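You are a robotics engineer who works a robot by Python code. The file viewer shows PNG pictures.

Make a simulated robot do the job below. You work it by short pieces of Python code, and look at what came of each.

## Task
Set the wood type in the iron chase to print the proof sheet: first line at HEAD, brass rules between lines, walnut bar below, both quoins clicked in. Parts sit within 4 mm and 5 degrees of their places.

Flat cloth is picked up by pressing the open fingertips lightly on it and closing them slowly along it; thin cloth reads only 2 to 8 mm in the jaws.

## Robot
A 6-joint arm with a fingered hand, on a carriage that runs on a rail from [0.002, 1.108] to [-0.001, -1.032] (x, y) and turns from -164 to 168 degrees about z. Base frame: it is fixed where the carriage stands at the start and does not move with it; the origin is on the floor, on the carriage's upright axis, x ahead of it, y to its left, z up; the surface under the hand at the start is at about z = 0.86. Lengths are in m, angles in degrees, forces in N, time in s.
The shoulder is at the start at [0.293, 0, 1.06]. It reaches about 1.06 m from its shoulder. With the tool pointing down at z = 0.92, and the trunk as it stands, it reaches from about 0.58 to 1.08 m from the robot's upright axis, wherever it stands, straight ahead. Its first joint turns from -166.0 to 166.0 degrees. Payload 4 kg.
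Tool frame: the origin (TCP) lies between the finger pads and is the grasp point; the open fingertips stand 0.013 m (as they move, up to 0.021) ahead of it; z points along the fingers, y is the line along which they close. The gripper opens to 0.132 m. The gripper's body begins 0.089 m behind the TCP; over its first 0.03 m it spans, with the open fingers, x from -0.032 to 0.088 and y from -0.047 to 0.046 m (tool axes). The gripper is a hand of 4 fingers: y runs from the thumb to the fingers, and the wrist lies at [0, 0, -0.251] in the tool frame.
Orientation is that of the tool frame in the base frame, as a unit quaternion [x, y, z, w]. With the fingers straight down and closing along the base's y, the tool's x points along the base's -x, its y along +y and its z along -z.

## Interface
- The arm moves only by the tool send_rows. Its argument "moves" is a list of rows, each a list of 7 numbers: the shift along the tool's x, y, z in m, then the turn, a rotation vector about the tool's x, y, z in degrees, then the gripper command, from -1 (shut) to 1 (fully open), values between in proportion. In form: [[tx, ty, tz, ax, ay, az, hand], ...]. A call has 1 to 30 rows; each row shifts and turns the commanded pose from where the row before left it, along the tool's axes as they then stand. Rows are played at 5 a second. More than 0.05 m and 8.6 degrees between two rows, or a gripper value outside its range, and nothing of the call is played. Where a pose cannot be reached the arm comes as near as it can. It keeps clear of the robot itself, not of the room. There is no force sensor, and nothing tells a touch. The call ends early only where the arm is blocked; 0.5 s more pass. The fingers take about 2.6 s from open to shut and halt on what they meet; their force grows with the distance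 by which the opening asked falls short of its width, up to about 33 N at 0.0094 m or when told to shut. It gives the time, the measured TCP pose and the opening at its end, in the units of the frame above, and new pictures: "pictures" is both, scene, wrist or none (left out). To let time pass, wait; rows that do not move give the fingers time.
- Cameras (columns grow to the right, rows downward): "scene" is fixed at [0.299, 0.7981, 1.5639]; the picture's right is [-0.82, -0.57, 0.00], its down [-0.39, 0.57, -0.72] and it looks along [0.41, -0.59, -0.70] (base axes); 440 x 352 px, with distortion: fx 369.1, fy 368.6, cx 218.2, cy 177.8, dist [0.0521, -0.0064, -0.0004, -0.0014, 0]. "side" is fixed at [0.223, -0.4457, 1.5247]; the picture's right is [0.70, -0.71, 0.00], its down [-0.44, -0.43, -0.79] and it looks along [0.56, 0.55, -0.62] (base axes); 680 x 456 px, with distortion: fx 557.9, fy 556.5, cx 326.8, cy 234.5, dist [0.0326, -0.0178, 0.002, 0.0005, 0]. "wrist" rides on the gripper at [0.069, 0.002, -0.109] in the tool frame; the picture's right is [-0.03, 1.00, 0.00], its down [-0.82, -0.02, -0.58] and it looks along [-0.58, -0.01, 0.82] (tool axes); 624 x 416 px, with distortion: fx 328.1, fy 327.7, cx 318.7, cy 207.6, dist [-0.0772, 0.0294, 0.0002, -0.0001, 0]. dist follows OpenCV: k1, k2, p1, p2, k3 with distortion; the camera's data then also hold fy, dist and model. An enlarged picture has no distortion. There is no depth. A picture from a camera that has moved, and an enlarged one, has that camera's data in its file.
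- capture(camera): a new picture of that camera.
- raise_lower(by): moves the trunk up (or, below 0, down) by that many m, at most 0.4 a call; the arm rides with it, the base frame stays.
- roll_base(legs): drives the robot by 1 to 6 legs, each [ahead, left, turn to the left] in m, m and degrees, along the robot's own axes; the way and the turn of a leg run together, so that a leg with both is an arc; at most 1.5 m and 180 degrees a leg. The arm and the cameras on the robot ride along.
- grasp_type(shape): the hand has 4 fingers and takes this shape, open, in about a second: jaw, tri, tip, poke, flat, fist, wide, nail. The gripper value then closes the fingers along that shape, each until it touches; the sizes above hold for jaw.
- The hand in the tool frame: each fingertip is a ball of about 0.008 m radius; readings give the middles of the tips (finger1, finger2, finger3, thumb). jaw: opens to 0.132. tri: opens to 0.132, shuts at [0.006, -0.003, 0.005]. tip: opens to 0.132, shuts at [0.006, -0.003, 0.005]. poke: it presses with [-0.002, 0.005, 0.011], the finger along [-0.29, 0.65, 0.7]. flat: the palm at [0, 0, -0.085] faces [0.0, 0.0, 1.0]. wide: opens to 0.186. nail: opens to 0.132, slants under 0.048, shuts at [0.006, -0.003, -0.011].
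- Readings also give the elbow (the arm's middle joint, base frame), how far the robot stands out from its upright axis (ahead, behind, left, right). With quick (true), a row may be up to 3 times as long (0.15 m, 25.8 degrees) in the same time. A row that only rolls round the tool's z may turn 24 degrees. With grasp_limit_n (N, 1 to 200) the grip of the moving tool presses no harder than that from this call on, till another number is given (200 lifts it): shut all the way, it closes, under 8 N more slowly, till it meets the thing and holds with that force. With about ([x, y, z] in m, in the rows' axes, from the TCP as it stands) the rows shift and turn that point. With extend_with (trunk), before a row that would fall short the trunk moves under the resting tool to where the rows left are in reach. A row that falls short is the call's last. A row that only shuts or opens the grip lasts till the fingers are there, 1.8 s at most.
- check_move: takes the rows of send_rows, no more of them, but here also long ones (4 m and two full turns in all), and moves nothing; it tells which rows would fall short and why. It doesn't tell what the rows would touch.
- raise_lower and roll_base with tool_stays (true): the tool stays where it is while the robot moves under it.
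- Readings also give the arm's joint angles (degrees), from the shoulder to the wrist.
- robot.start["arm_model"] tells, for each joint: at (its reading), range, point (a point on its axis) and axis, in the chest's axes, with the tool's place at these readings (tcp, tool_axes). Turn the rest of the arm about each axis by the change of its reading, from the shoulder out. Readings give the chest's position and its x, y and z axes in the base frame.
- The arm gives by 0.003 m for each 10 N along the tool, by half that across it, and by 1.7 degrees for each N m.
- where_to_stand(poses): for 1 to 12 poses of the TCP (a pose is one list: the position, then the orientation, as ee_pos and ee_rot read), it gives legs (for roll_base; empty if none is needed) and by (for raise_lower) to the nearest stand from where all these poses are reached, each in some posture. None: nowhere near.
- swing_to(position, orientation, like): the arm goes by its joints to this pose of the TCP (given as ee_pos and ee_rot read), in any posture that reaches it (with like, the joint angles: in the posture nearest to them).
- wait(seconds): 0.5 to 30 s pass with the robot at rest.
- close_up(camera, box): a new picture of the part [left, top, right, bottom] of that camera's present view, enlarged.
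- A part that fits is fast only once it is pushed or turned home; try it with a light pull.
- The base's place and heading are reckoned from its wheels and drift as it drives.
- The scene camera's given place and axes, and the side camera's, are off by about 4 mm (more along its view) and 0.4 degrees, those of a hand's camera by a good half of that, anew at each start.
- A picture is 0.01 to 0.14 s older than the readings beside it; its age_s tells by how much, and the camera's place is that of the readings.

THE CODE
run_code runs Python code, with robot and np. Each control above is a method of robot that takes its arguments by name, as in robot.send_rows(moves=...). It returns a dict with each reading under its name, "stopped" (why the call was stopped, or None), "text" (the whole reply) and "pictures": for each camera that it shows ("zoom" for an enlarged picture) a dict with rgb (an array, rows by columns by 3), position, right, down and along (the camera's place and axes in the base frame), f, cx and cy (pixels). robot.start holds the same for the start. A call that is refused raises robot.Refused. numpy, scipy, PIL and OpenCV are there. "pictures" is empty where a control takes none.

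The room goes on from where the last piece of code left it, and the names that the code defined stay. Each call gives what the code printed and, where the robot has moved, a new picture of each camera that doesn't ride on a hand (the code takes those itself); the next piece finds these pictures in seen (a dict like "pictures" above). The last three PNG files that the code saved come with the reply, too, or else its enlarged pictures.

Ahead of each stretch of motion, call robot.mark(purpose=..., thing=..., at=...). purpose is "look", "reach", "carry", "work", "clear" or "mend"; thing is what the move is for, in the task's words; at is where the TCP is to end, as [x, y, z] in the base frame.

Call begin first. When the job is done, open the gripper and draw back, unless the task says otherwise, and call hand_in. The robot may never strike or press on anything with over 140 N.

Request:
begin()

```text
The code runs in /workdir/runs/start0.
time_s: 0.0
ee_pos: [0.7158, -0.2194, 1.0968]
ee_rot: [0.001, 1.0, 0.0, -0.001]
grip_width: 0.132
shape: jaw
fingertips: [[0.0181, 0.0736, 0.0053], [-0.0178, 0.0737, 0.0045], [-0.0177, -0.0739, 0.0041], [0.0182, -0.0739, 0.0047]]
joint angles: [27.4, 10.7, 0.0, 104.0, 0.0, 65.2, -117.4]
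elbow: [0.3993, -0.054, 1.4675]
trunk travel left (down, up): [-0.375, 0.253]
robot x, y, heading: [-0.0019, -0.0025, 0.2]
stands out: [0.773, 0.3, 1.338, 1.262]
chest position: [0.2929, 0.0005, 1.0596]
chest axes: [[1.0, 0.0, 0.0], [0.0, 1.0, 0.0], [0.0, 0.0, 1.0]]
at 0 s; pictures: scene, side
```

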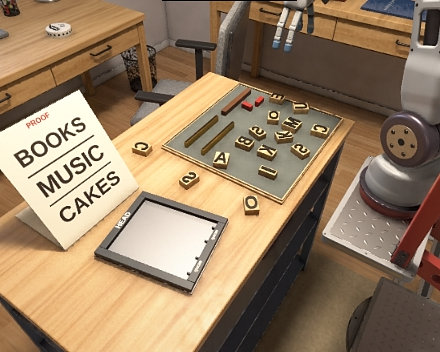

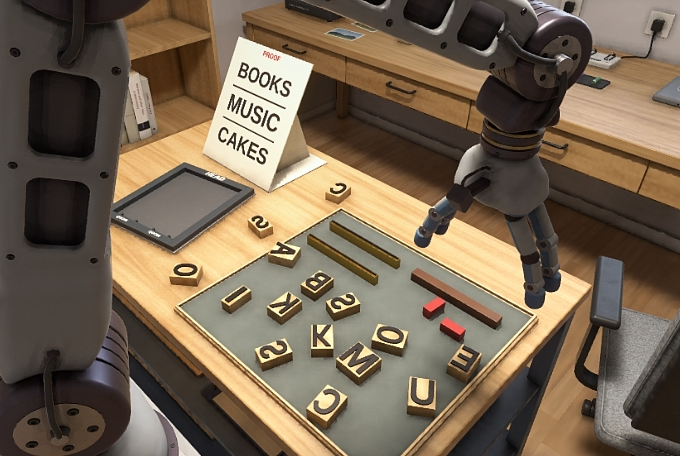

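```python
from PIL import Image
import cv2, json
print(robot.start.keys())
print(robot.start['arm_model'])
def save(p,name):
    Image.fromarray(p['rgb']).save(name)
r=robot.capture(camera='wrist')
print(r.keys())
p=r['pictures']['wrist']
print({k:v for k,v in p.items() if k!='rgb'})
save(p,'w0.png')
r=robot.close_up(camera='side',box=[100,140,280,270]); z1=r['pictures']['zoom']; save(z1,'z1.png')
print({k:v for k,v in z1.items() if k!='rgb'}, z1['rgb'].shape)
r=robot.close_up(camera='scene',box=[80,180,240,305]); z2=r['pictures']['zoom']; save(z2,'z2.png')
```

```text
dict_keys(['stopped', 'text', 'time_s', 'ee_pos', 'ee_rot', 'grip_width', 'shape', 'fingertips', 'joint angles', 'elbow', 'trunk travel left (down, up)', 'robot x, y, heading', 'stands out', 'chest position', 'chest axes', 'pictures', 'arm_model'])
{'at': [27.41, 10.71, 0.0, 104.04, 0.0, 65.25, -117.41], 'range': [[-164.0, 164.0], [-84.0, 118.0], [0.0, 0.0], [2.0, 147.0], [-164.0, 164.0], [-115.0, 115.0], [-172.0, 172.0]], 'point': [[0.0, 0.0, -0.1625], [0.0, 0.0, 0.0], [0.021, -0.0109, 0.125], [0.1049, -0.0544, 0.4092], [0.2168, -0.1124, 0.3952], [0.4229, -0.2193, 0.2881], [0.4229, -0.2193, 0.2181]], 'axis': [[0.0, 0.0, -1.0], [0.4604, 0.8877, 0.0], [0.0, 0.0, 0.0], [0.4604, 0.8877, 0.0], [0.8061, -0.4181, -0.4187], [0.4604, 0.8877, 0.0], [-0.0001, 0.0, -1.0]], 'slides': [False, False, False, False, False, False, False], 'tcp': [0.4229, -0.2193, 0.0368], 'tool_axes': [[-1.0, 0.0, 0.0001], [0.0, 1.0, 0.0], [-0.0001, 0.0, -1.0]]}
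dict_keys(['stopped', 'text', 'taken', 'pictures'])
{'position': array([ 0.6477, -0.2168,  1.204 ]), 'right': array([ 2.560e-02,  9.997e-01, -6.000e-04]), 'down': array([ 0.8153, -0.0205,  0.5786]), 'along': array([ 0.5785, -0.0153, -0.8156]), 'f': 328.1, 'cx': 318.7, 'cy': 207.6, 'fy': 327.7, 'dist': array([-0.0772,  0.0294,  0.0002, -0.0001,  0.    ]), 'model': 'radial', 'age_s': 0.044}
{'position': array([ 0.223 , -0.4457,  1.5247]), 'right': array([ 0.703 , -0.7112,  0.    ]), 'down': array([-0.4383, -0.4333, -0.7875]), 'along': array([ 0.5601,  0.5536, -0.6163]), 'f': 1949.6, 'cx': 816.3, 'cy': 331.0, 'age_s': 0.025} (455, 680, 3)
at 0 s; pictures: w0.png, z1.png, z2.png
```

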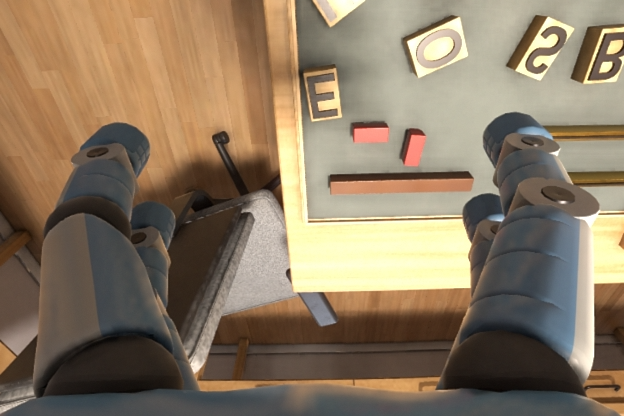

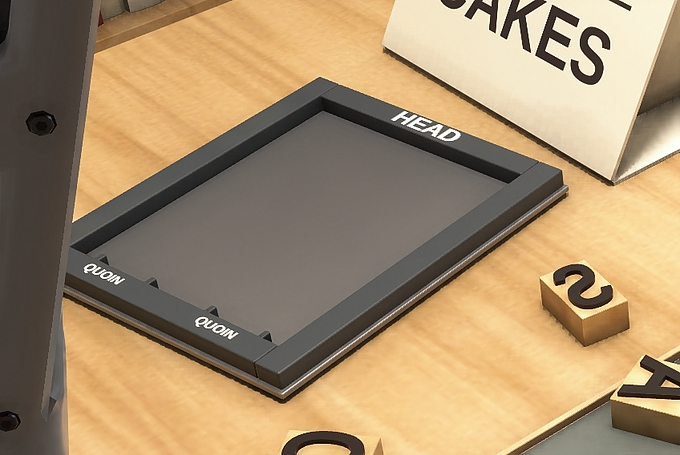

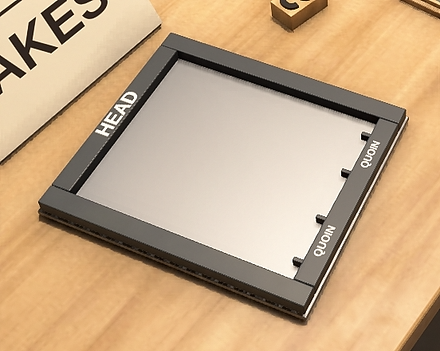

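```python
def zoom(cam,box,name):
    r=robot.close_up(camera=cam,box=box); z=r['pictures']['zoom']; save(z,name); return z
z3=zoom('side',[215,235,385,350],'z3.png')
z4=zoom('side',[290,310,490,440],'z4.png')
z5=zoom('side',[290,205,510,350],'z5.png')
```

```text
at 0 s; pictures: z3.png, z4.png, z5.png
```

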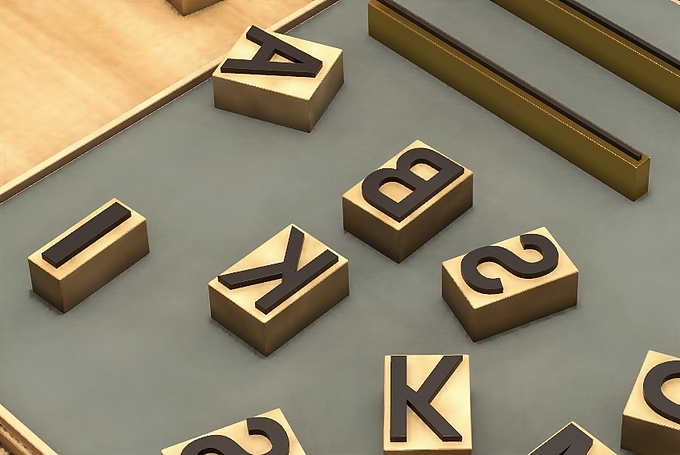

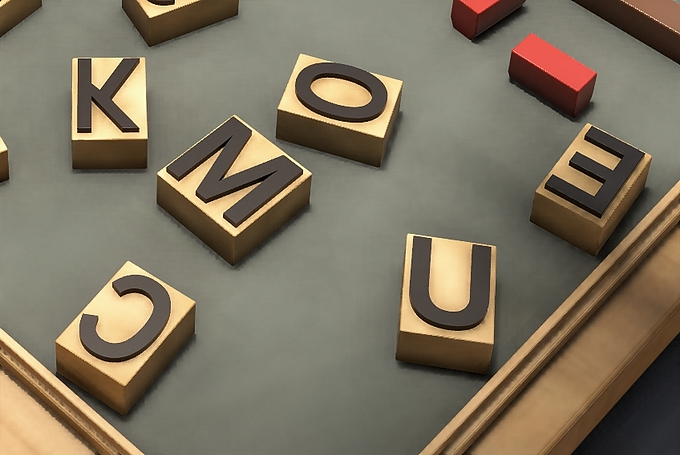

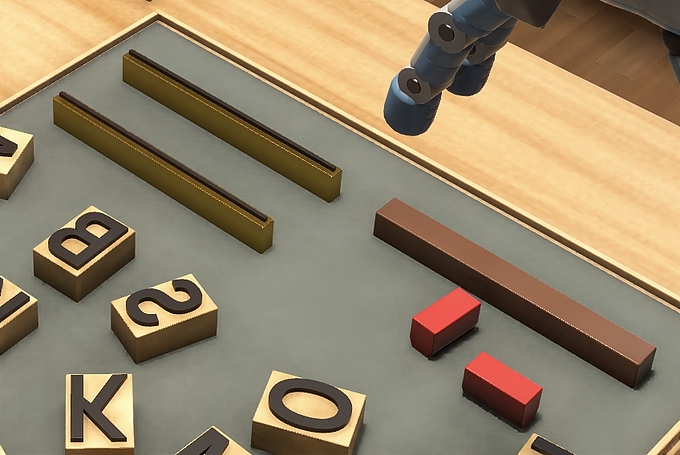

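```python
from scipy.spatial.transform import Rotation as Rot
from scipy.optimize import least_squares
def camR(p):
    R=np.array([p['right'],p['down'],p['along']],float)
    u,s,vt=np.linalg.svd(R); return u@vt
def camK(p): return np.array([[p['f'],0,p['cx']],[0,p.get('fy',p['f']),p['cy']],[0,0,1.]])
def camD(p): return np.array(p.get('dist',[0,0,0,0,0]),float)
def proj(p,X):
    X=np.asarray(X,float); sh=X.shape[:-1]; X=X.reshape(-1,3)
    c=(X-np.array(p['position']))@camR(p).T
    x=c[:,0]/c[:,2]; y=c[:,1]/c[:,2]; k1,k2,p1,p2,k3=camD(p)
    r2=x*x+y*y; s=1+k1*r2+k2*r2**2+k3*r2**3
    xd=x*s+2*p1*x*y+p2*(r2+2*x*x); yd=y*s+p1*(r2+2*y*y)+2*p2*x*y
    K=camK(p)
    return np.stack([K[0,0]*xd+K[0,2],K[1,1]*yd+K[1,2]],-1).reshape(*sh,2)
def ray(p,uv):
    n=cv2.undistortPoints(np.array(uv,float).reshape(1,1,2),camK(p),camD(p)).ravel()
    d=camR(p).T@np.array([n[0],n[1],1]); return np.array(p['position'],float),d/np.linalg.norm(d)
def onz(p,uv,z):
    o,d=ray(p,uv); return o+d*(z-o[2])/d[2]
def tri(obs):
    A=np.zeros((3,3));b=np.zeros(3);L=[]
    for p,uv in obs:
        o,d=ray(p,uv); M=np.eye(3)-np.outer(d,d);A+=M;b+=M@o;L.append((o,M))
    X=np.linalg.solve(A,b); return X,[round(float(np.linalg.norm(M@(X-o))),4) for o,M in L]
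def ortho(p,x0,x1,y0,y1,z,res=0.0005):
    # picture: up = +x, left = +y
    xs=np.arange(x1,x0,-res); ys=np.arange(y1,y0,-res)
    G=np.stack([*np.meshgrid(xs,ys,indexing='ij'),np.full((len(xs),len(ys)),z)],-1)
    uv=proj(p,G).astype(np.float32)
    return cv2.remap(p['rgb'],uv[...,0],uv[...,1],cv2.INTER_CUBIC)
np.set_printoptions(precision=4,suppress=True)
w0=p
for nm,a,b in [('headL out',(321,77),(38,203)),('headR out',(563,171),(171,33)),('footR out',(281,374),(405,108)),('in headL',(321,96),(71,190)),('in headR',(521,174),(177,51))]:
    print(nm,tri([(z1,a),(z2,b)]))
z6=zoom('scene',[215,80,340,180],'z6.png')
z7=zoom('scene',[120,120,270,225],'z7.png')
z8=zoom('side',[160,170,370,300],'z8.png')
```

```text
headL out (array([0.7873, 0.5635, 0.8721]), [0.0054, 0.0054])
headR out (array([0.8277, 0.3642, 0.8726]), [0.006, 0.006])
footR out (array([0.5972, 0.3164, 0.8739]), [0.0063, 0.0063])
in headL (array([0.7727, 0.5407, 0.8741]), [0.006, 0.006])
in headR (array([0.8068, 0.3786, 0.8736]), [0.006, 0.006])
at 0 s; pictures: z6.png, z7.png, z8.png
```

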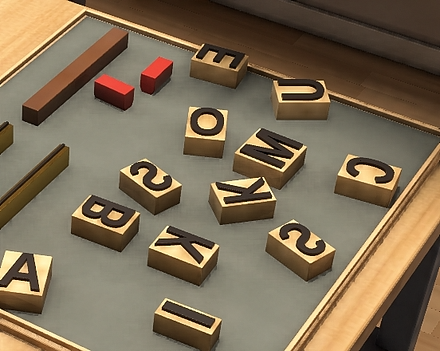

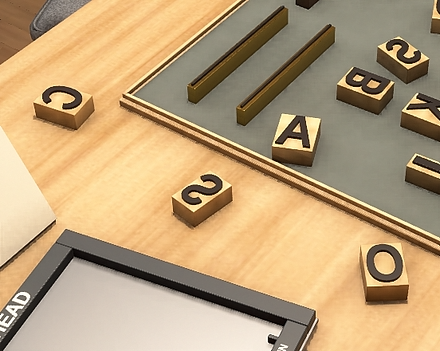

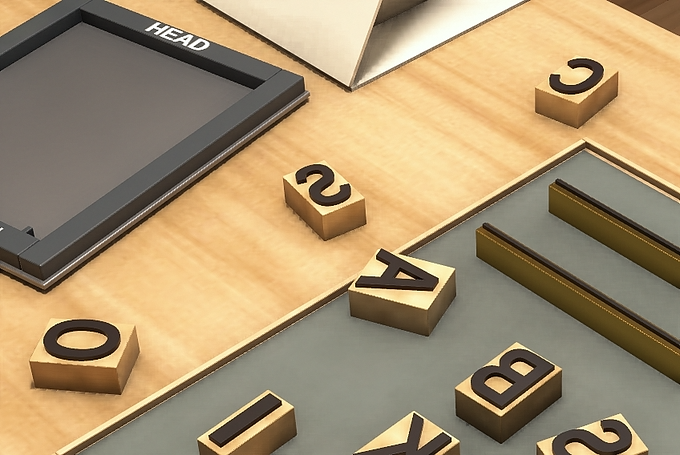

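```python
def tiles(cam,box,w,h):
    out=[]
    l,t,r_,b=box
    nx=int(np.ceil((r_-l-w)/(w*0.85)))+1; ny=int(np.ceil((b-t-h)/(h*0.85)))+1
    for y in np.linspace(t,b-h,ny):
        for x in np.linspace(l,r_-w,nx):
            out.append(robot.close_up(camera=cam,box=[int(x),int(y),int(x)+w,int(y)+h])['pictures']['zoom'])
    return out
Tside=tiles('side',[100,150,545,456],136,91)
Tscene=tiles('scene',[85,70,350,305],88,70)
print(len(Tside),len(Tscene),Tside[0]['rgb'].shape,Tside[0]['f'],Tscene[0]['f'])
def orthoT(T,x0,x1,y0,y1,z,res=0.0005):
    xs=np.arange(x1,x0,-res); ys=np.arange(y1,y0,-res)
    G=np.stack([*np.meshgrid(xs,ys,indexing='ij'),np.full((len(xs),len(ys)),z)],-1)
    out=np.zeros((len(xs),len(ys),3),np.uint8); best=np.zeros(out.shape[:2])
    for p in T:
        uv=proj(p,G).astype(np.float32); H,W=p['rgb'].shape[:2]
        m=np.minimum(np.minimum(uv[...,0],W-1-uv[...,0]),np.minimum(uv[...,1],H-1-uv[...,1]))
        im=cv2.remap(p['rgb'],uv[...,0],uv[...,1],cv2.INTER_CUBIC)
        s=m>best; out[s]=im[s]; best[s]=m[s]
    return out
Image.fromarray(orthoT(Tside,0.5,1.0,-0.3,0.3,0.88)).save('o1.png')
Image.fromarray(orthoT(Tscene,0.5,1.0,-0.3,0.3,0.88)).save('o2.png')
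Image.fromarray(np.hstack([orthoT(Tside,0.52,0.88,0.27,0.6,0.873),orthoT(Tscene,0.52,0.88,0.27,0.6,0.873)])).save('o3.png')
```

```text
16 16 (455, 680, 3) 2786.5 1855.2
at 0 s; pictures: o1.png, o2.png, o3.png
```

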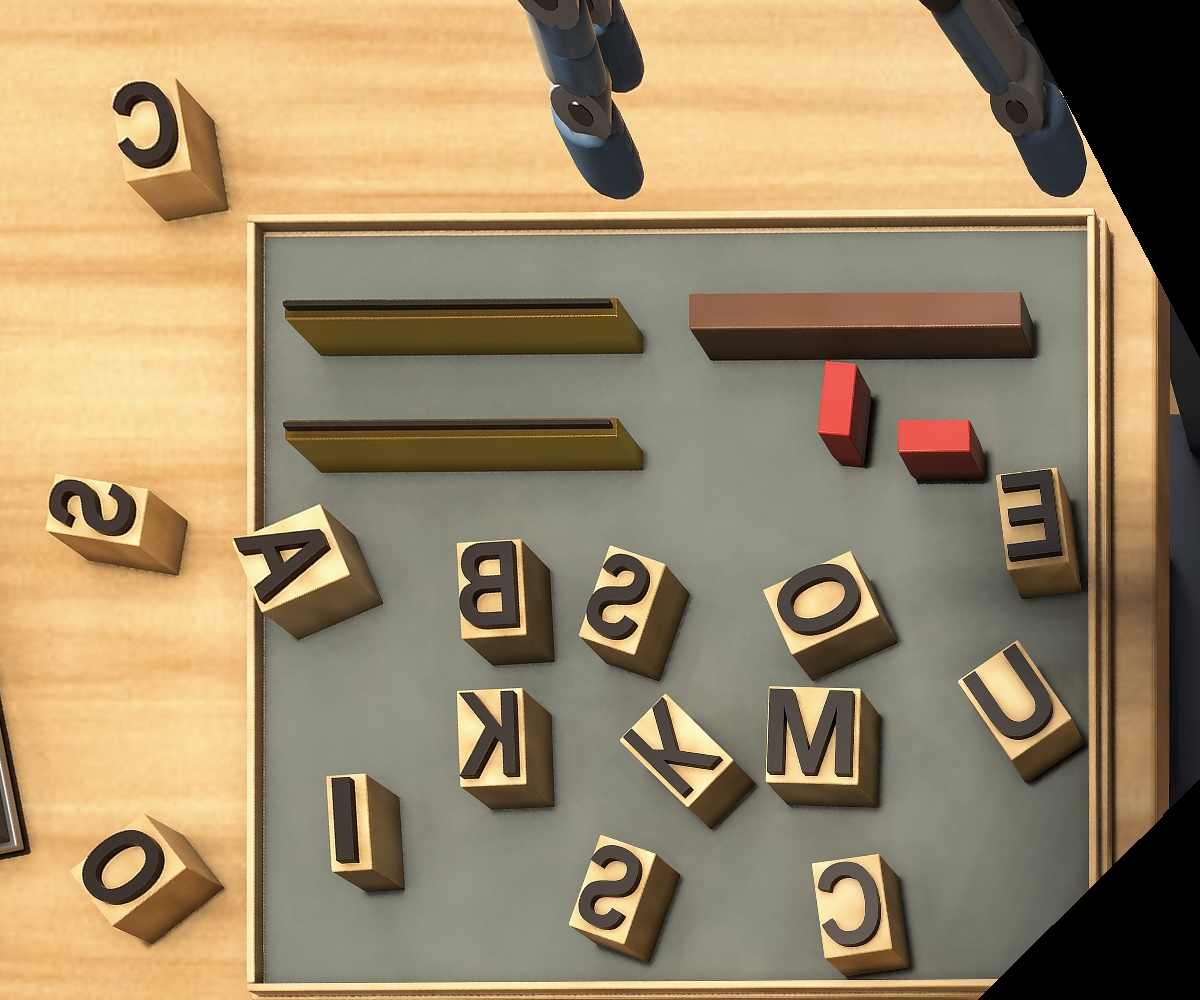

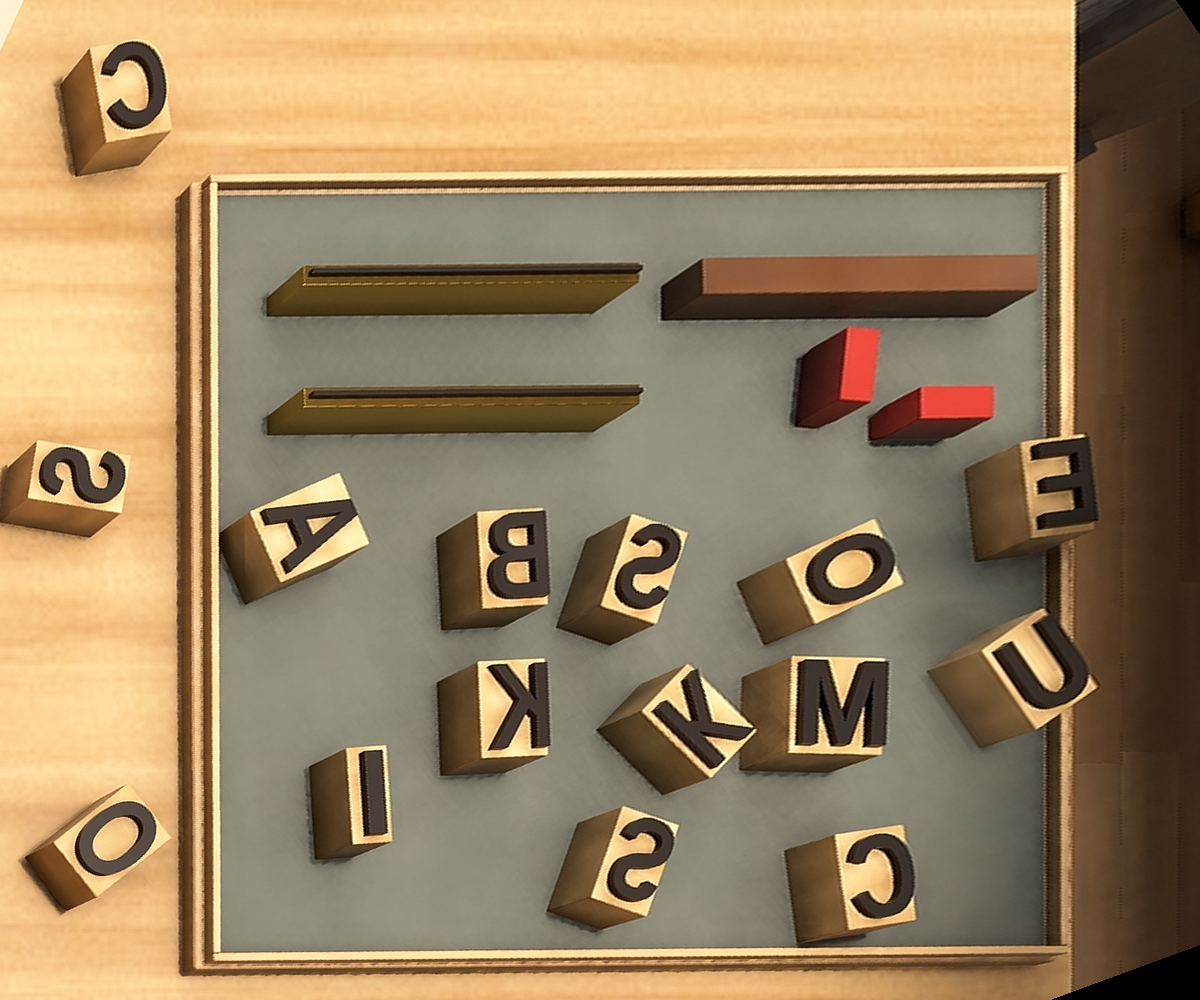

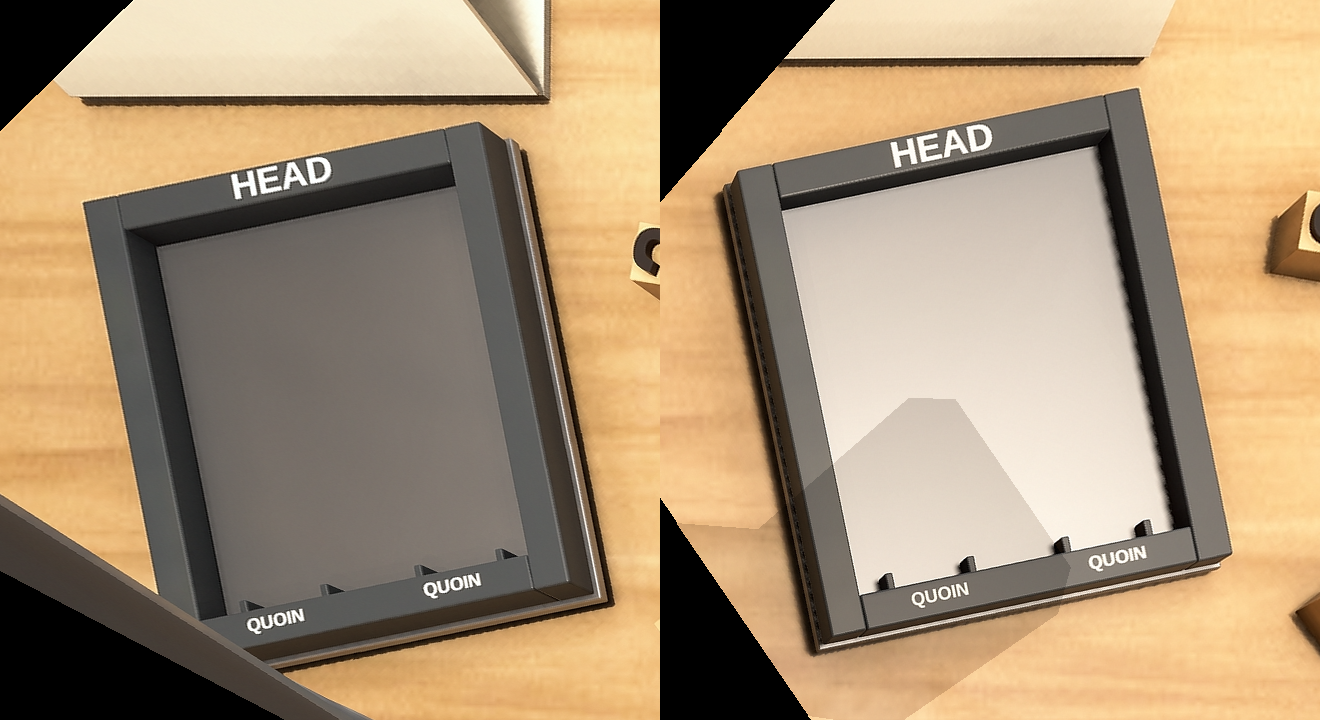

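```python
Tw0=tiles('wrist',[280,0,624,300],156,104)
print(len(Tw0),Tw0[0]['f'])
Image.fromarray(orthoT(Tw0,0.5,1.0,-0.3,0.3,0.88)).save('o1.png')
zh=zoom('side',[400,130,580,320],'z1.png')
zh2=zoom('scene',[260,0,330,60],'z2.png')
S0=robot.start
```

```text
12 1226.0
at 0 s; pictures: o1.png, z1.png, z2.png
```

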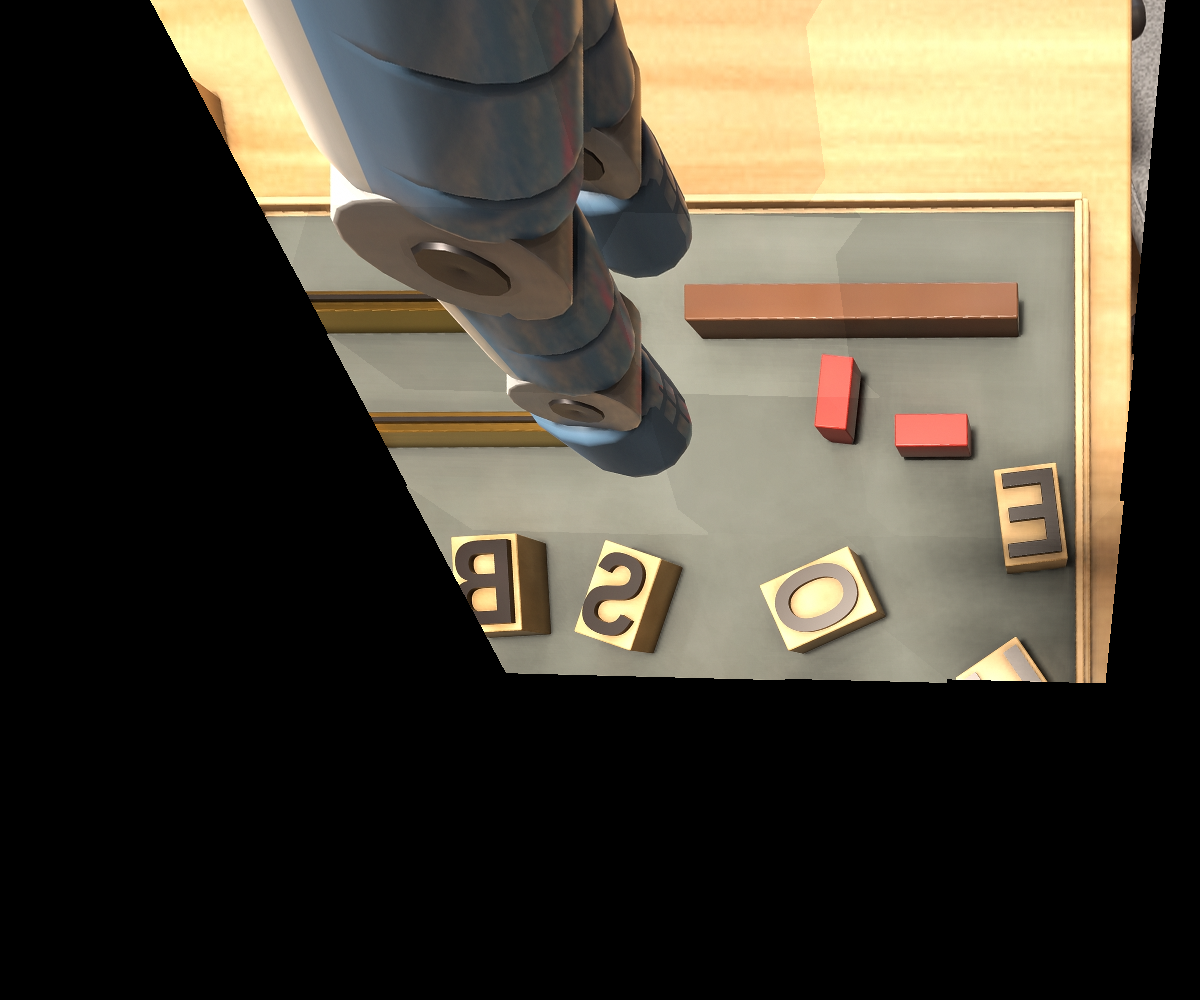

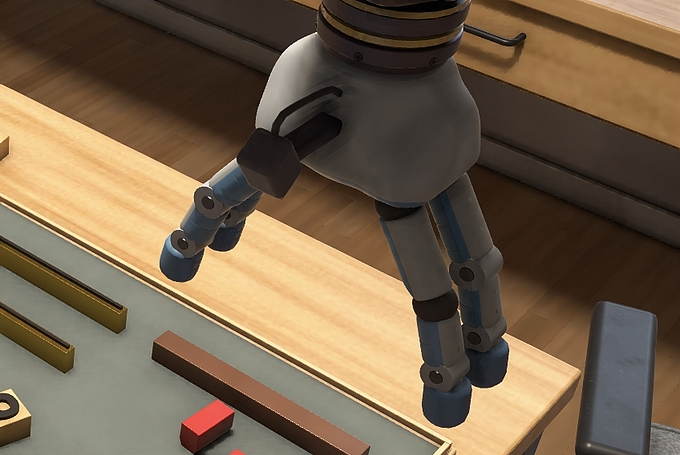

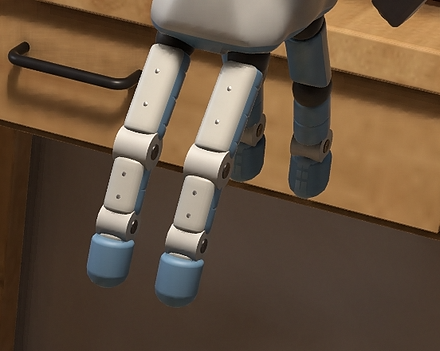

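```python
cams={'side':S0['pictures']['side'],'scene':S0['pictures']['scene'],'w0':w0}
def P1(c,r): return np.array([1.0-r*.0005,0.3-c*.0005,0.88])
def P3(c,r): return np.array([0.88-r*.0005,0.6-c*.0005,0.873])
raw={
'bar':([(690,295),(1021,292),(1022,325),(690,328)],[(702,259),(1036,255),(1036,289),(702,293)],[(685,284),(1018,283),(1018,317),(685,318)]),
'q2':([(899,421),(970,420),(970,449),(899,450)],[(920,387),(993,386),(993,417),(920,418)],[(896,414),(968,414),(968,445),(896,445)]),
'q1':([(826,361),(857,364),(850,435),(819,432)],[(847,327),(879,330),(872,402),(841,399)],[(822,354),(853,357),(847,429),(816,426)]),
'E':([(996,474),(1058,468),(1067,559),(1005,565)],[(1022,440),None,None,(1030,533)],[(994,470),(1055,463),(1065,554),(1004,561)]),
'O1':([(763,590),(850,552),(880,617),(793,657)],[(785,559),(877,519),(905,584),(815,623)],[(760,586),(848,547),(877,611),(789,650)]),
'S1':([(611,546),(667,566),(637,653),(579,632)],[(632,515),(688,533),(658,620),(600,601)],[(606,541),(662,559),(632,648),(575,630)]),
'I':([(326,775),(365,773),(369,864),(330,866)],[(346,747),(386,745),None,(350,838)],None),
'C1':([(812,862),(880,854),(890,944),(822,952)],[(834,832),(904,824),None,(845,924)],None),
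'A':([(322,505),(349,570),(261,606)],[(340,473),(369,538),(281,575)],None),
'S3':([(56,475),(146,488),(137,546),(46,533)],[(38,441),(131,455),(122,513),(29,500)],None),
}
obs=[];names=[]
for k,v in raw.items():
    for i in range(len(v[0])):
        o=[(c,P1(*v[j][i])) for j,c in enumerate(['side','scene','w0']) if v[j] is not None and v[j][i] is not None]
        if len(o)>1: obs.append(o);names.append(k+str(i))
for nm,a,b in [('oHL',(83,202),(739,170)),('oHR',(479,122),(1139,88)),('oFR',(571,581),(1232,553)),('iHL',(125,229),(780,196)),('iHR',(451,162),(1110,129)),('iFR',(528,554),(1191,526))]:
    obs.append([('side',P3(*a)),('scene',P3(b[0]-660,b[1]))]);names.append(nm)
def corrcam(p,d):
    q=dict(p); R=camR(p)
    q['position']=np.array(p['position'])+R.T@d[:3]
    R2=Rot.from_rotvec(d[3:]).as_matrix()@R
    q['right'],q['down'],q['along']=R2
    return q
def ndir(p,X):
    c=camR(p)@(X-np.array(p['position'])); return c[:2]/c[2]
sig={'side':[.004,.004,.006]+[np.radians(.4)]*3,'scene':[.004,.004,.006]+[np.radians(.4)]*3,'w0':[.002,.002,.003]+[np.radians(.25)]*3}
order=['side','scene','w0']
def res(x):
    cc={c:corrcam(cams[c],x[6*i:6*i+6]) for i,c in enumerate(order)}
    r=[x[6*i:6*i+6]/sig[c] for i,c in enumerate(order)]
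    for j,o in enumerate(obs):
        X=x[18+3*j:21+3*j]
        for c,Y in o:
            r.append((ndir(cc[c],X)-ndir(cams[c],Y))*np.linalg.norm(Y-cams[c]['position'])/.0005)
    return np.concatenate(r)
x0=np.concatenate([np.zeros(18)]+[o[0][1] for o in obs])
s=least_squares(res,x0,loss='soft_l1',x_scale='jac')
print(s.x[:18].reshape(3,6)*[1e3,1e3,1e3,57.3,57.3,57.3]); print(np.std(s.fun[18:]),np.abs(s.fun[18:]).max())
for n,X in zip(names,s.x[18:].reshape(-1,3)): print(n,X)
D={c:s.x[6*i:6*i+6].copy() for i,c in enumerate(order)}
```

```text
[[ 1.3313  0.2277  2.3118 -0.253  -0.0323 -0.1025]
 [ 2.1372  2.5199 -0.5531  0.1627 -0.2465 -0.1649]
 [ 0.0479  0.5669 -0.6104 -0.0894  0.0717 -0.0315]]
0.38135231233541994 2.634248511671548
bar0 [ 0.8562 -0.0439  0.8823]
bar1 [ 0.8571 -0.2093  0.882 ]
bar2 [ 0.8405 -0.2095  0.8818]
bar3 [ 0.8395 -0.0439  0.8823]
q20 [ 0.791  -0.1491  0.884 ]
q21 [ 0.791  -0.1846  0.8843]
q22 [ 0.7758 -0.1847  0.8844]
q23 [ 0.7758 -0.1491  0.8841]
q10 [ 0.8206 -0.1128  0.8843]
q11 [ 0.8189 -0.1282  0.8845]
q12 [ 0.7835 -0.1249  0.8844]
q13 [ 0.785  -0.1096  0.8845]
E0 [ 0.7634 -0.1977  0.885 ]
E1 [ 0.7672 -0.2279  0.8835]
E2 [ 0.7219 -0.2326  0.8837]
E3 [ 0.7182 -0.2023  0.8847]
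O10 [ 0.7062 -0.0818  0.8846]
O11 [ 0.7249 -0.1256  0.8855]
O12 [ 0.6932 -0.1399  0.8849]
O13 [ 0.6743 -0.0962  0.8843]
S10 [ 0.7283 -0.0061  0.8849]
S11 [ 0.7192 -0.0336  0.8846]
S12 [ 0.6756 -0.0187  0.8848]
S13 [0.6852 0.0097 0.885 ]
I0 [0.6146 0.1356 0.8853]
I1 [0.6154 0.116  0.8855]
I3 [0.5695 0.1338 0.8852]
C10 [ 0.5713 -0.1058  0.8843]
C11 [ 0.575  -0.1398  0.8846]
C13 [ 0.5261 -0.1109  0.8846]
A0 [0.7496 0.1381 0.8851]
A1 [0.717  0.1243 0.8854]
A2 [0.699  0.1679 0.8857]
S30 [0.7722 0.2804 0.8766]
S31 [0.7648 0.2343 0.877 ]
S32 [0.7358 0.2389 0.877 ]
S33 [0.7427 0.2852 0.8768]
oHL [0.785  0.5618 0.8757]
oHR [0.8247 0.3632 0.8752]
oFR [0.5946 0.3174 0.8745]
iHL [0.7721 0.5414 0.8753]
iHR [0.8047 0.3775 0.875 ]
iFR [0.6078 0.3382 0.8752]
at 0 s; pictures: none, as the robot has not moved
```

```python
from scipy.ndimage import map_coordinates, gaussian_filter1d
def view(T,grp,base=None): return {'T':T,'grp':grp,'base':base if base is not None else T[0]}
V={'side':view(Tside,'side'),'scene':view(Tscene,'scene'),'w0':view(Tw0,'wrist')}
D['wrist']=D.pop('w0')
def vcam(v,p=None,DD=None):
    DD=DD or D
    d=DD[v['grp']]+v.get('d',0)
    return corrcam(p if p is not None else v['base'],d)
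def cT(v): return [vcam(v,t) for t in v['T']]
def boxpts(b):
    x,y,yaw,w,h,z1,z0=b
    u=np.array([np.cos(np.radians(yaw)),np.sin(np.radians(yaw))]); l=np.array([-u[1],u[0]])
    c=[np.array([x,y])+su*u*h/2+sl*l*w/2 for su,sl in [(1,1),(-1,1),(-1,-1),(1,-1)]] # ccw
    return np.array([[*q,z1] for q in c]+[[*q,z0] for q in c])
def boxedges(b,cpos,vert=True,bottom=True):
    P=boxpts(b); E=[(i,(i+1)%4) for i in range(4)]
    vis=[]
    for i in range(4):
        e=P[(i+1)%4]-P[i]; n=np.array([e[1],-e[0],0]); n/=np.linalg.norm(n)
        dv=cpos-P[i]; vis.append(n@dv/np.linalg.norm(dv)>0.12)
    for i in range(4):
        if vis[i] and bottom: E.append((4+i,4+(i+1)%4))
        if vert and (vis[i] or vis[i-1]): E.append((i,4+i))
    return E
def measure_edge(Tc,A,B,rng=0.0012,step=0.002,trim=0.0015,ming=6):
    L=np.linalg.norm(B-A); n=max(2,int((L-2*trim)/step)); out=[]
    ts=np.linspace(trim/L,1-trim/L,n); X=A+np.outer(ts,B-A)
    uv=np.array([proj(t,X) for t in Tc]); 
    m=np.array([np.minimum(np.minimum(u[:,0],t['rgb'].shape[1]-1-u[:,0]),np.minimum(u[:,1],t['rgb'].shape[0]-1-u[:,1])) for u,t in zip(uv,Tc)])
    for k in range(n):
        j=m[:,k].argmax(); t=Tc[j]
        ppm=t['f']/((X[k]-t['position'])@t['along']); R=max(2.5,rng*ppm)
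        if m[j,k]<R+5: continue
        d=proj(t,X[k]+(B-A)/L*.001)-uv[j,k]; d/=np.linalg.norm(d); nn=np.array([-d[1],d[0]])
        s=np.arange(-R-3,R+3.01,.25); pts=uv[j,k]+s[:,None,None]*nn+np.array([-1.5,0,1.5])[None,:,None]*d
        prof=np.stack([map_coordinates(t['rgb'][...,c],[pts[...,1],pts[...,0]],order=1,output=float).mean(1) for c in range(3)],1)
        g=np.linalg.norm(gaussian_filter1d(prof,3,axis=0,order=1)*4,axis=1)
        ok=np.abs(s)<=R; pk=np.where(ok[1:-1]&(g[1:-1]>=g[:-2])&(g[1:-1]>g[2:]))[0]+1
        if len(pk)==0: continue
        i=pk[np.argmax(g[pk]*np.exp(-(s[pk]/R)**2*.7))]
        if g[i]<ming: continue
        q=uv[j,k]+s[i]*nn
        nd=cv2.undistortPoints(q.reshape(1,1,2),camK(t),camD(t)).ravel()
        out.append([nd[0],nd[1],1.])
    return np.array(out).reshape(-1,3)
def edge_res(c,R,A,B,dirs):
    a=R@(A-c['position']); b=R@(B-c['position']); n=np.cross(a,b); n/=np.linalg.norm(n)
    return (dirs@n)*(a[2]+b[2])/2
def init(cs,z,yaw,w,h,z0):
    c=np.mean([P1(*q) for q in cs],0); sc=vcam(V['side']); X=onz(sc,proj(cams['side'],c),z) if False else None
    nd=ndir(cams['side'],c); d=camR(sc).T@np.array([*nd,1]); X=sc['position']+d*(z-sc['position'][2])/d[2]
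    return np.array([X[0],X[1],yaw,w,h,z,z0])
zt,zb=.8848,.8648; zt2,zb2=.8768,.8568
B={'B':init([(457,543),(526,627)],zt,2.8,.0325,.0445,zb),'K1':init([(457,690),(526,778)],zt,1.6,.033,.0445,zb),
'S1':init([(611,546),(637,653)],zt,-19.5,.0295,.0445,zb),'O1':init([(763,590),(880,617)],zt,-66.4,.036,.047,zb),
'M':init([(768,686),(858,777)],zt,-1.6,.046,.0445,zb),'K2':init([(667,695),(688,805)],zt,-134,.033,.0455,zb),
'S2':init([(601,835),(627,941)],zt,-19.8,.0295,.0445,zb),'C1':init([(812,862),(890,944)],zt,6.5,.034,.045,zb),
'U':init([(1018,641),(1003,758)],zt,29.5,.035,.045,zb),'E':init([(996,474),(1067,559)],zt,5.7,.031,.045,zb),
'I':init([(326,775),(369,864)],zt,2.6,.0195,.045,zb),'A':init([(234,541),(349,570)],zt,-67.6,.035,.047,zb),
'S3':init([(56,475),(137,546)],zt2,-98.4,.0295,.045,zb2),'O2':init([(148,815),(110,932)],zt2,-50,.036,.045,zb2),
'C2':init([(176,79),(126,180)],zt2,10,.034,.045,zb2),
'bar':init([(690,295),(1022,325)],.882,.3,.1655,.0165,zb),'q2':init([(899,421),(970,449)],.8842,0,.0355,.0152,zb),
'q1':init([(826,361),(850,435)],.8844,84.5,.0355,.0155,zb),
'r1':init([(286,422),(616,435)],zt,.4,.165,.008,zb),'r2':init([(286,301),(618,315)],zt,.4,.165,.008,zb)}
def draw(v,boxes,x0,x1,y0,y1,z,res=.0005,extra=()):
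    Tc=cT(v); im=orthoT(Tc,x0,x1,y0,y1,z,res).copy(); c=Tc[0]['position']
    def px(X):
        Y=c+(X-c)*(z-c[2])/(X[2]-c[2]); return (int(round((y1-Y[1])/res*16)),int(round((x1-Y[0])/res*16)))
    for b in boxes:
        P=boxpts(b)
        for i,j in boxedges(b,c): cv2.line(im,px(P[i]),px(P[j]),(0,255,0) if i<4 and j<4 else (0,200,255),1,cv2.LINE_AA,4)
    for X in extra: cv2.circle(im,px(np.array(X)),48,(255,0,255),1,cv2.LINE_AA,4)
    return im
Image.fromarray(draw(V['side'],B.values(),.5,1,-.3,.3,.885)).save('o1.png')
Image.fromarray(draw(V['scene'],B.values(),.5,1,-.3,.3,.885)).save('o2.png')
```

```text
at 0 s; pictures: o1.png, o2.png
```

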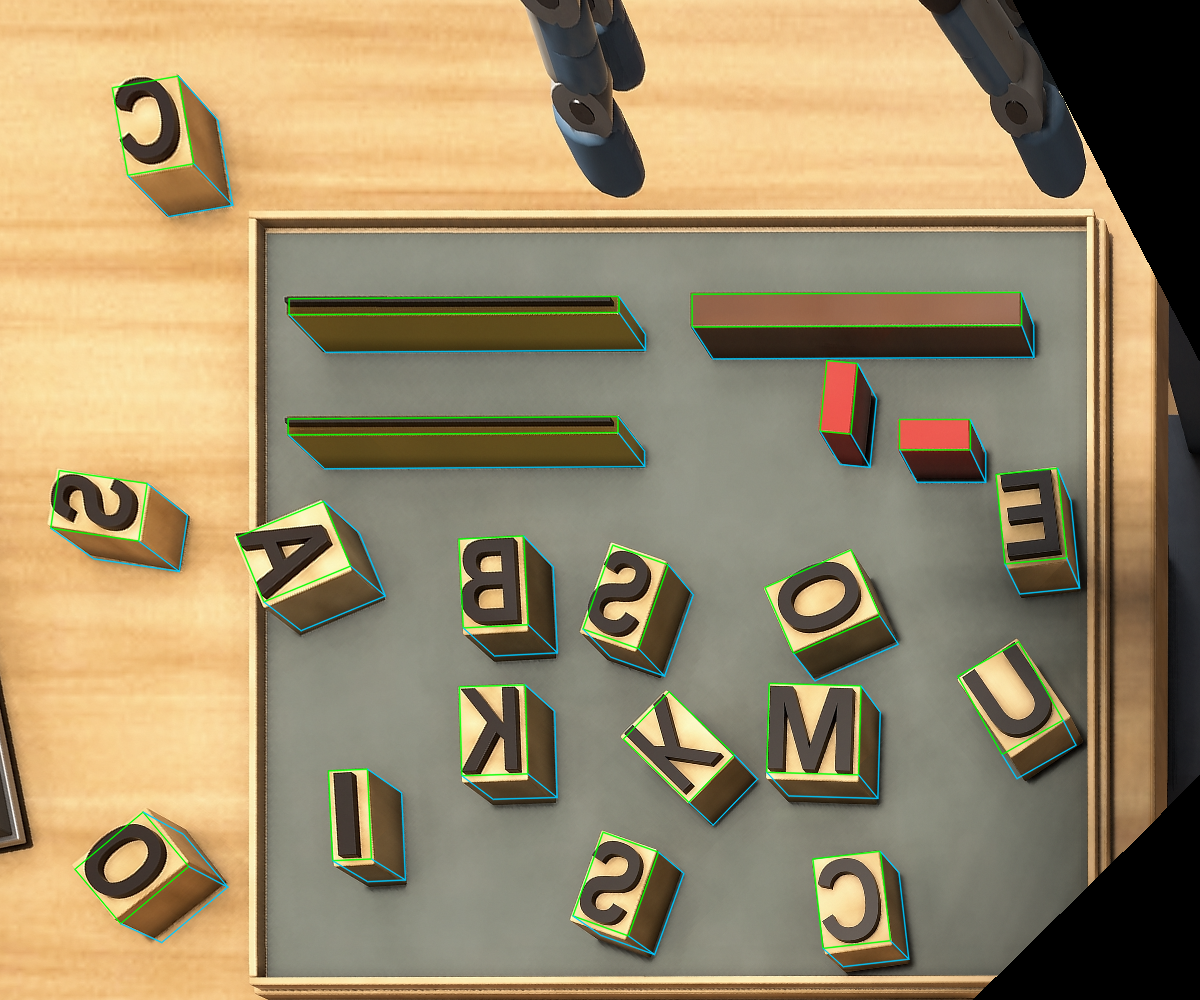

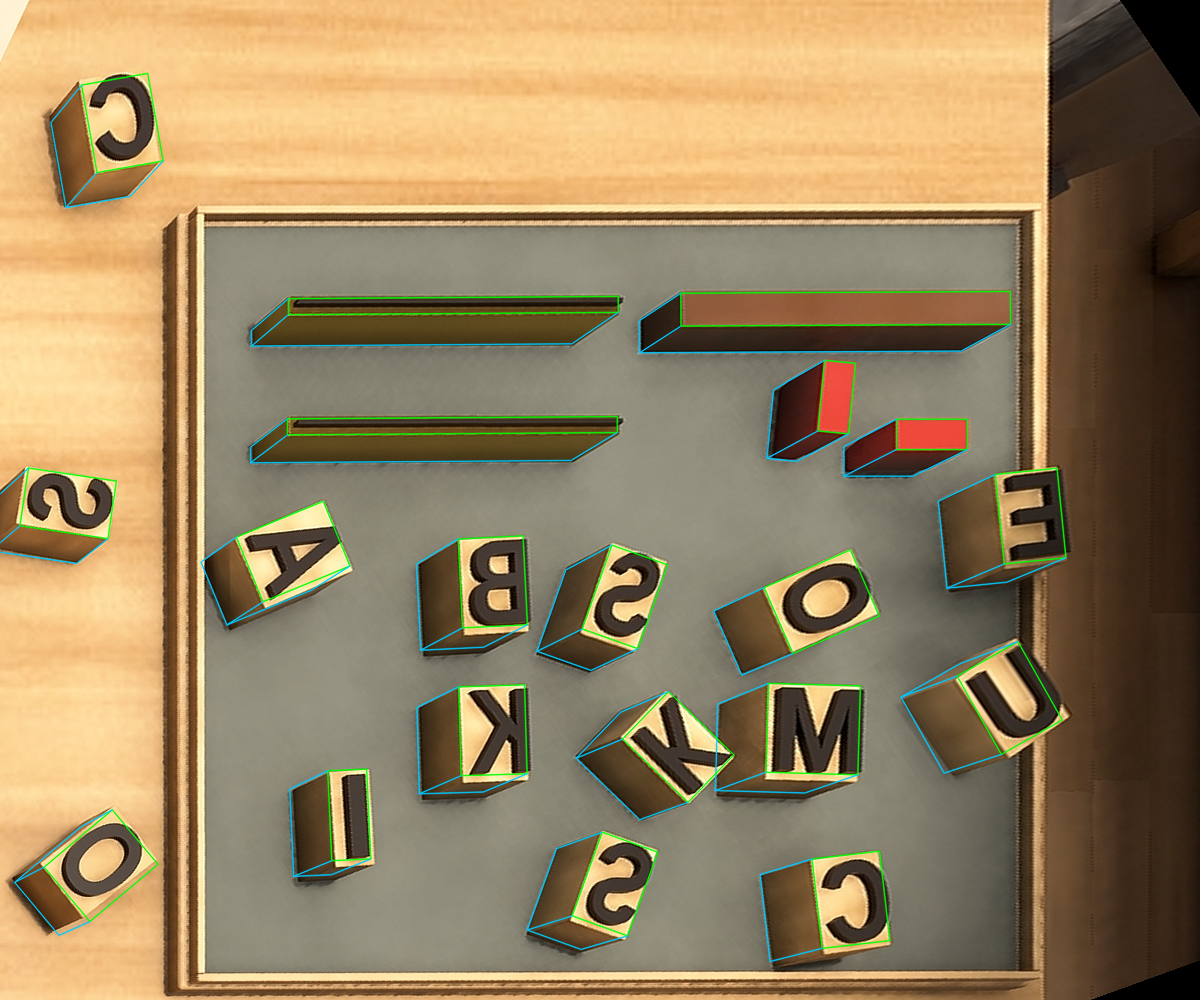

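```python
LET=['B','K1','S1','O1','M','K2','S2','C1','U','E','I','A','S3','O2','C2']
def uv_(yaw): return np.array([np.cos(np.radians(yaw)),np.sin(np.radians(yaw))])
for k in LET:
    b=B[k]; dh=.048-b[4]; sgn=1 if k=='K2' else -1
    b[:2]+=sgn*uv_(b[2])*dh/2; b[4]=.048
B['A'][3]=.038;B['A'][:2]+=-np.array([-uv_(B['A'][2])[1],uv_(B['A'][2])[0]])*.0015
B['O2'][:2]+=[0.001,0.0005]; B['O2'][2]=-49
B['chI']=np.array([.6900,.4399,11.3,.1671,.2008,.8752,.8612])
B['chO']=np.array([.6900,.4399,11.3,.2025,.2346,.8752,.8612])
def measure_box(v,b,rng,vert=True,bottom=True,Tc=None,only=None):
    Tc=Tc or cT(v); P=boxpts(b); out=[]
    for i,j in boxedges(b,Tc[0]['position'],vert,bottom):
        if only is not None and (i,j) not in only: continue
        d=measure_edge(Tc,P[i],P[j],rng)
        if len(d): out.append((i,j,d))
    return out
def fit_box(b,Ms,free,prior=None):
    cs=[(vcam(v),camR(vcam(v)),m) for v,m in Ms]
    def f(x):
        bb=b.copy(); bb[free]=x; P=boxpts(bb)
        r=[edge_res(c,R,P[i],P[j],d)/.0002*(1 if i<4 and j<4 else .5) for c,R,m in cs for i,j,d in m]
        r.append((x-b[free])/np.array([.005,.005,5,.003,.003,.002,.002])[free])
        return np.concatenate(r)
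    s=least_squares(f,b[free],loss='cauchy',x_scale=np.array([.001,.001,1,.001,.001,.001,.001])[free])
    bb=b.copy(); bb[free]=s.x; return bb,np.median(np.abs(s.fun))*.2,len(s.fun)
TC={k:cT(v) for k,v in V.items()}
for k in B:
    for rng in (.002,.001,.0007):
        ch=k.startswith('ch')
        Ms=[(V[n],measure_box(V[n],B[k],rng,not ch,not ch,TC[n])) for n in ('side','scene')]
        B[k],e,n=fit_box(B[k],Ms,[0,1,2,3,4] if rng>.0015 else ([0,1,2,3,4,5] if ch else [0,1,2,3,4,5,6]))
    print(k,B[k],round(e,3),n)
Image.fromarray(draw(V['side'],B.values(),.5,1,-.3,.6,.885,.0006)).save('o1.png')
```

```text
B [0.7072 0.0535 3.1491 0.0324 0.0475 0.8853 0.8658] 0.039 261
K1 [0.6333 0.0534 2.2305 0.033  0.0476 0.8853 0.8658] 0.025 264
S1 [  0.7016  -0.0115 -19.0243   0.0293   0.0478   0.885    0.8656] 0.023 256
O1 [  0.7     -0.1105 -65.893    0.0352   0.0479   0.8849   0.8653] 0.012 229
M [ 0.6341 -0.1066 -1.7666  0.0455  0.0478  0.8846  0.8652] 0.062 296
K2 [   0.6267   -0.0385 -134.5673    0.0329    0.0476    0.8849    0.8654] 0.009 241
S2 [  0.5576  -0.0065 -19.6232   0.0293   0.0477   0.885    0.8656] 0.045 264
C1 [ 0.5491 -0.1256  7.9328  0.0339  0.0477  0.8847  0.8652] 0.04 250
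U [ 0.6509 -0.2057 34.5225  0.0343  0.0477  0.8846  0.8649] 0.028 230
E [ 0.7414 -0.2155  6.9694  0.0308  0.0473  0.8847  0.8649] 0.06 262
I [0.591  0.1244 3.6395 0.0199 0.0475 0.8853 0.8658] 0.024 232
A [  0.7229   0.1534 -66.8331   0.0381   0.0478   0.8853   0.8658] 0.053 255
S3 [  0.7548   0.2599 -99.7591   0.0292   0.0475   0.8764   0.8567] 0.072 258
O2 [  0.573    0.2441 -51.8804   0.0349   0.0476   0.8764   0.8568] 0.05 242
C2 [0.9477 0.2334 9.7405 0.0336 0.0474 0.8762 0.8566] 0.077 268
bar [ 0.8481 -0.1263  0.225   0.1655  0.0174  0.8826  0.8653] 0.056 569
q2 [ 0.7832 -0.1664  0.2633  0.0356  0.0155  0.8846  0.865 ] 0.034 183
q1 [ 0.8021 -0.1184 84.0844  0.0357  0.0158  0.8846  0.8654] 0.037 166
r1 [0.7873 0.0736 0.2489 0.1654 0.0096 0.8852 0.8657] 0.049 545
r2 [0.8472 0.0736 0.1836 0.1654 0.0095 0.8851 0.8656] 0.048 539
chI [ 0.6896  0.4402 11.2815  0.1683  0.2007  0.8755  0.8612] 0.105 719
chO [ 0.6899  0.44   11.3472  0.2025  0.2352  0.8754  0.8612] 0.103 835
at 0 s; pictures: o1.png
```

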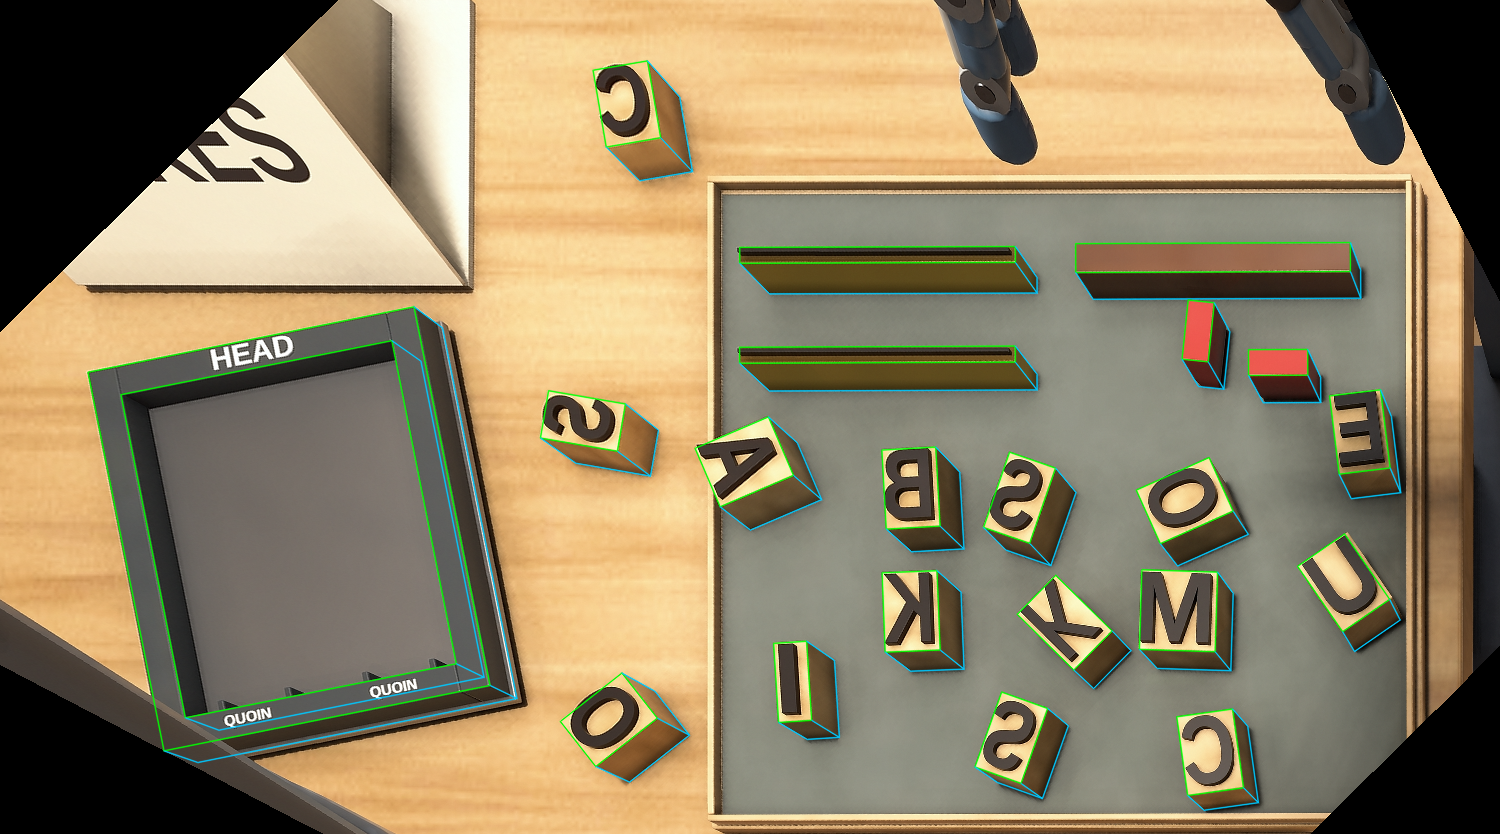

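```python
zq=zoom('scene',[185,220,225,285],'z1.png')
zq2=zoom('side',[112,200,182,250],'z2.png')
b=B['chI'].copy(); P=boxpts(b)
for n,es in (('side',[(4,5),(7,4)]),('scene',[(7,4),(6,7)])):
    for i,j in es:
        best=None
        A_,B_=P[i].copy(),P[j].copy()
        d=measure_edge(TC[n],A_,B_,.002,trim=.02)
        c=vcam(V[n])
        zs=np.arange(.857,.865,.0001)
        e=[np.median(np.abs(edge_res(c,camR(c),np.r_[A_[:2],z],np.r_[B_[:2],z],d))) for z in zs]
        print(n,i,j,zs[np.argmin(e)],min(e),len(d))
def tipsW(r):
    R=Rot.from_quat(r['ee_rot']).as_matrix(); return np.array(r['ee_pos'])+np.array(r['fingertips'])@R.T
def drawtips(p,r,rad=.008):
    im=p['rgb'].copy()
    for X in tipsW(r):
        uv=proj(p,X); rr=rad*p['f']/((X-p['position'])@p['along'])
        cv2.circle(im,(int(uv[0]*16),int(uv[1]*16)),int(rr*16),(0,255,0),1,cv2.LINE_AA,4)
    return im
za=robot.close_up(camera='side',box=[490,240,590,315])['pictures']['zoom']
zb_=robot.close_up(camera='scene',box=[265,15,325,60])['pictures']['zoom']
a=drawtips(corrcam(za,D['side']),S0); b_=drawtips(corrcam(zb_,D['scene']),S0)
H=max(a.shape[0],b_.shape[0])
def hs(ims):
    H=max(i.shape[0] for i in ims); return np.hstack([np.pad(i,((0,H-i.shape[0]),(0,0),(0,0))) for i in ims])
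Image.fromarray(hs([a,b_])).save('z3.png')
```

```text
side 4 5 0.8625999999999994 6.967422387212486e-05 35
side 7 4 0.8621999999999994 5.541359398417466e-05 58
scene 7 4 0.8644999999999992 4.2851873484945e-05 64
scene 6 7 0.8617999999999995 0.0003970490986231389 80
at 0 s; pictures: z1.png, z2.png, z3.png
```

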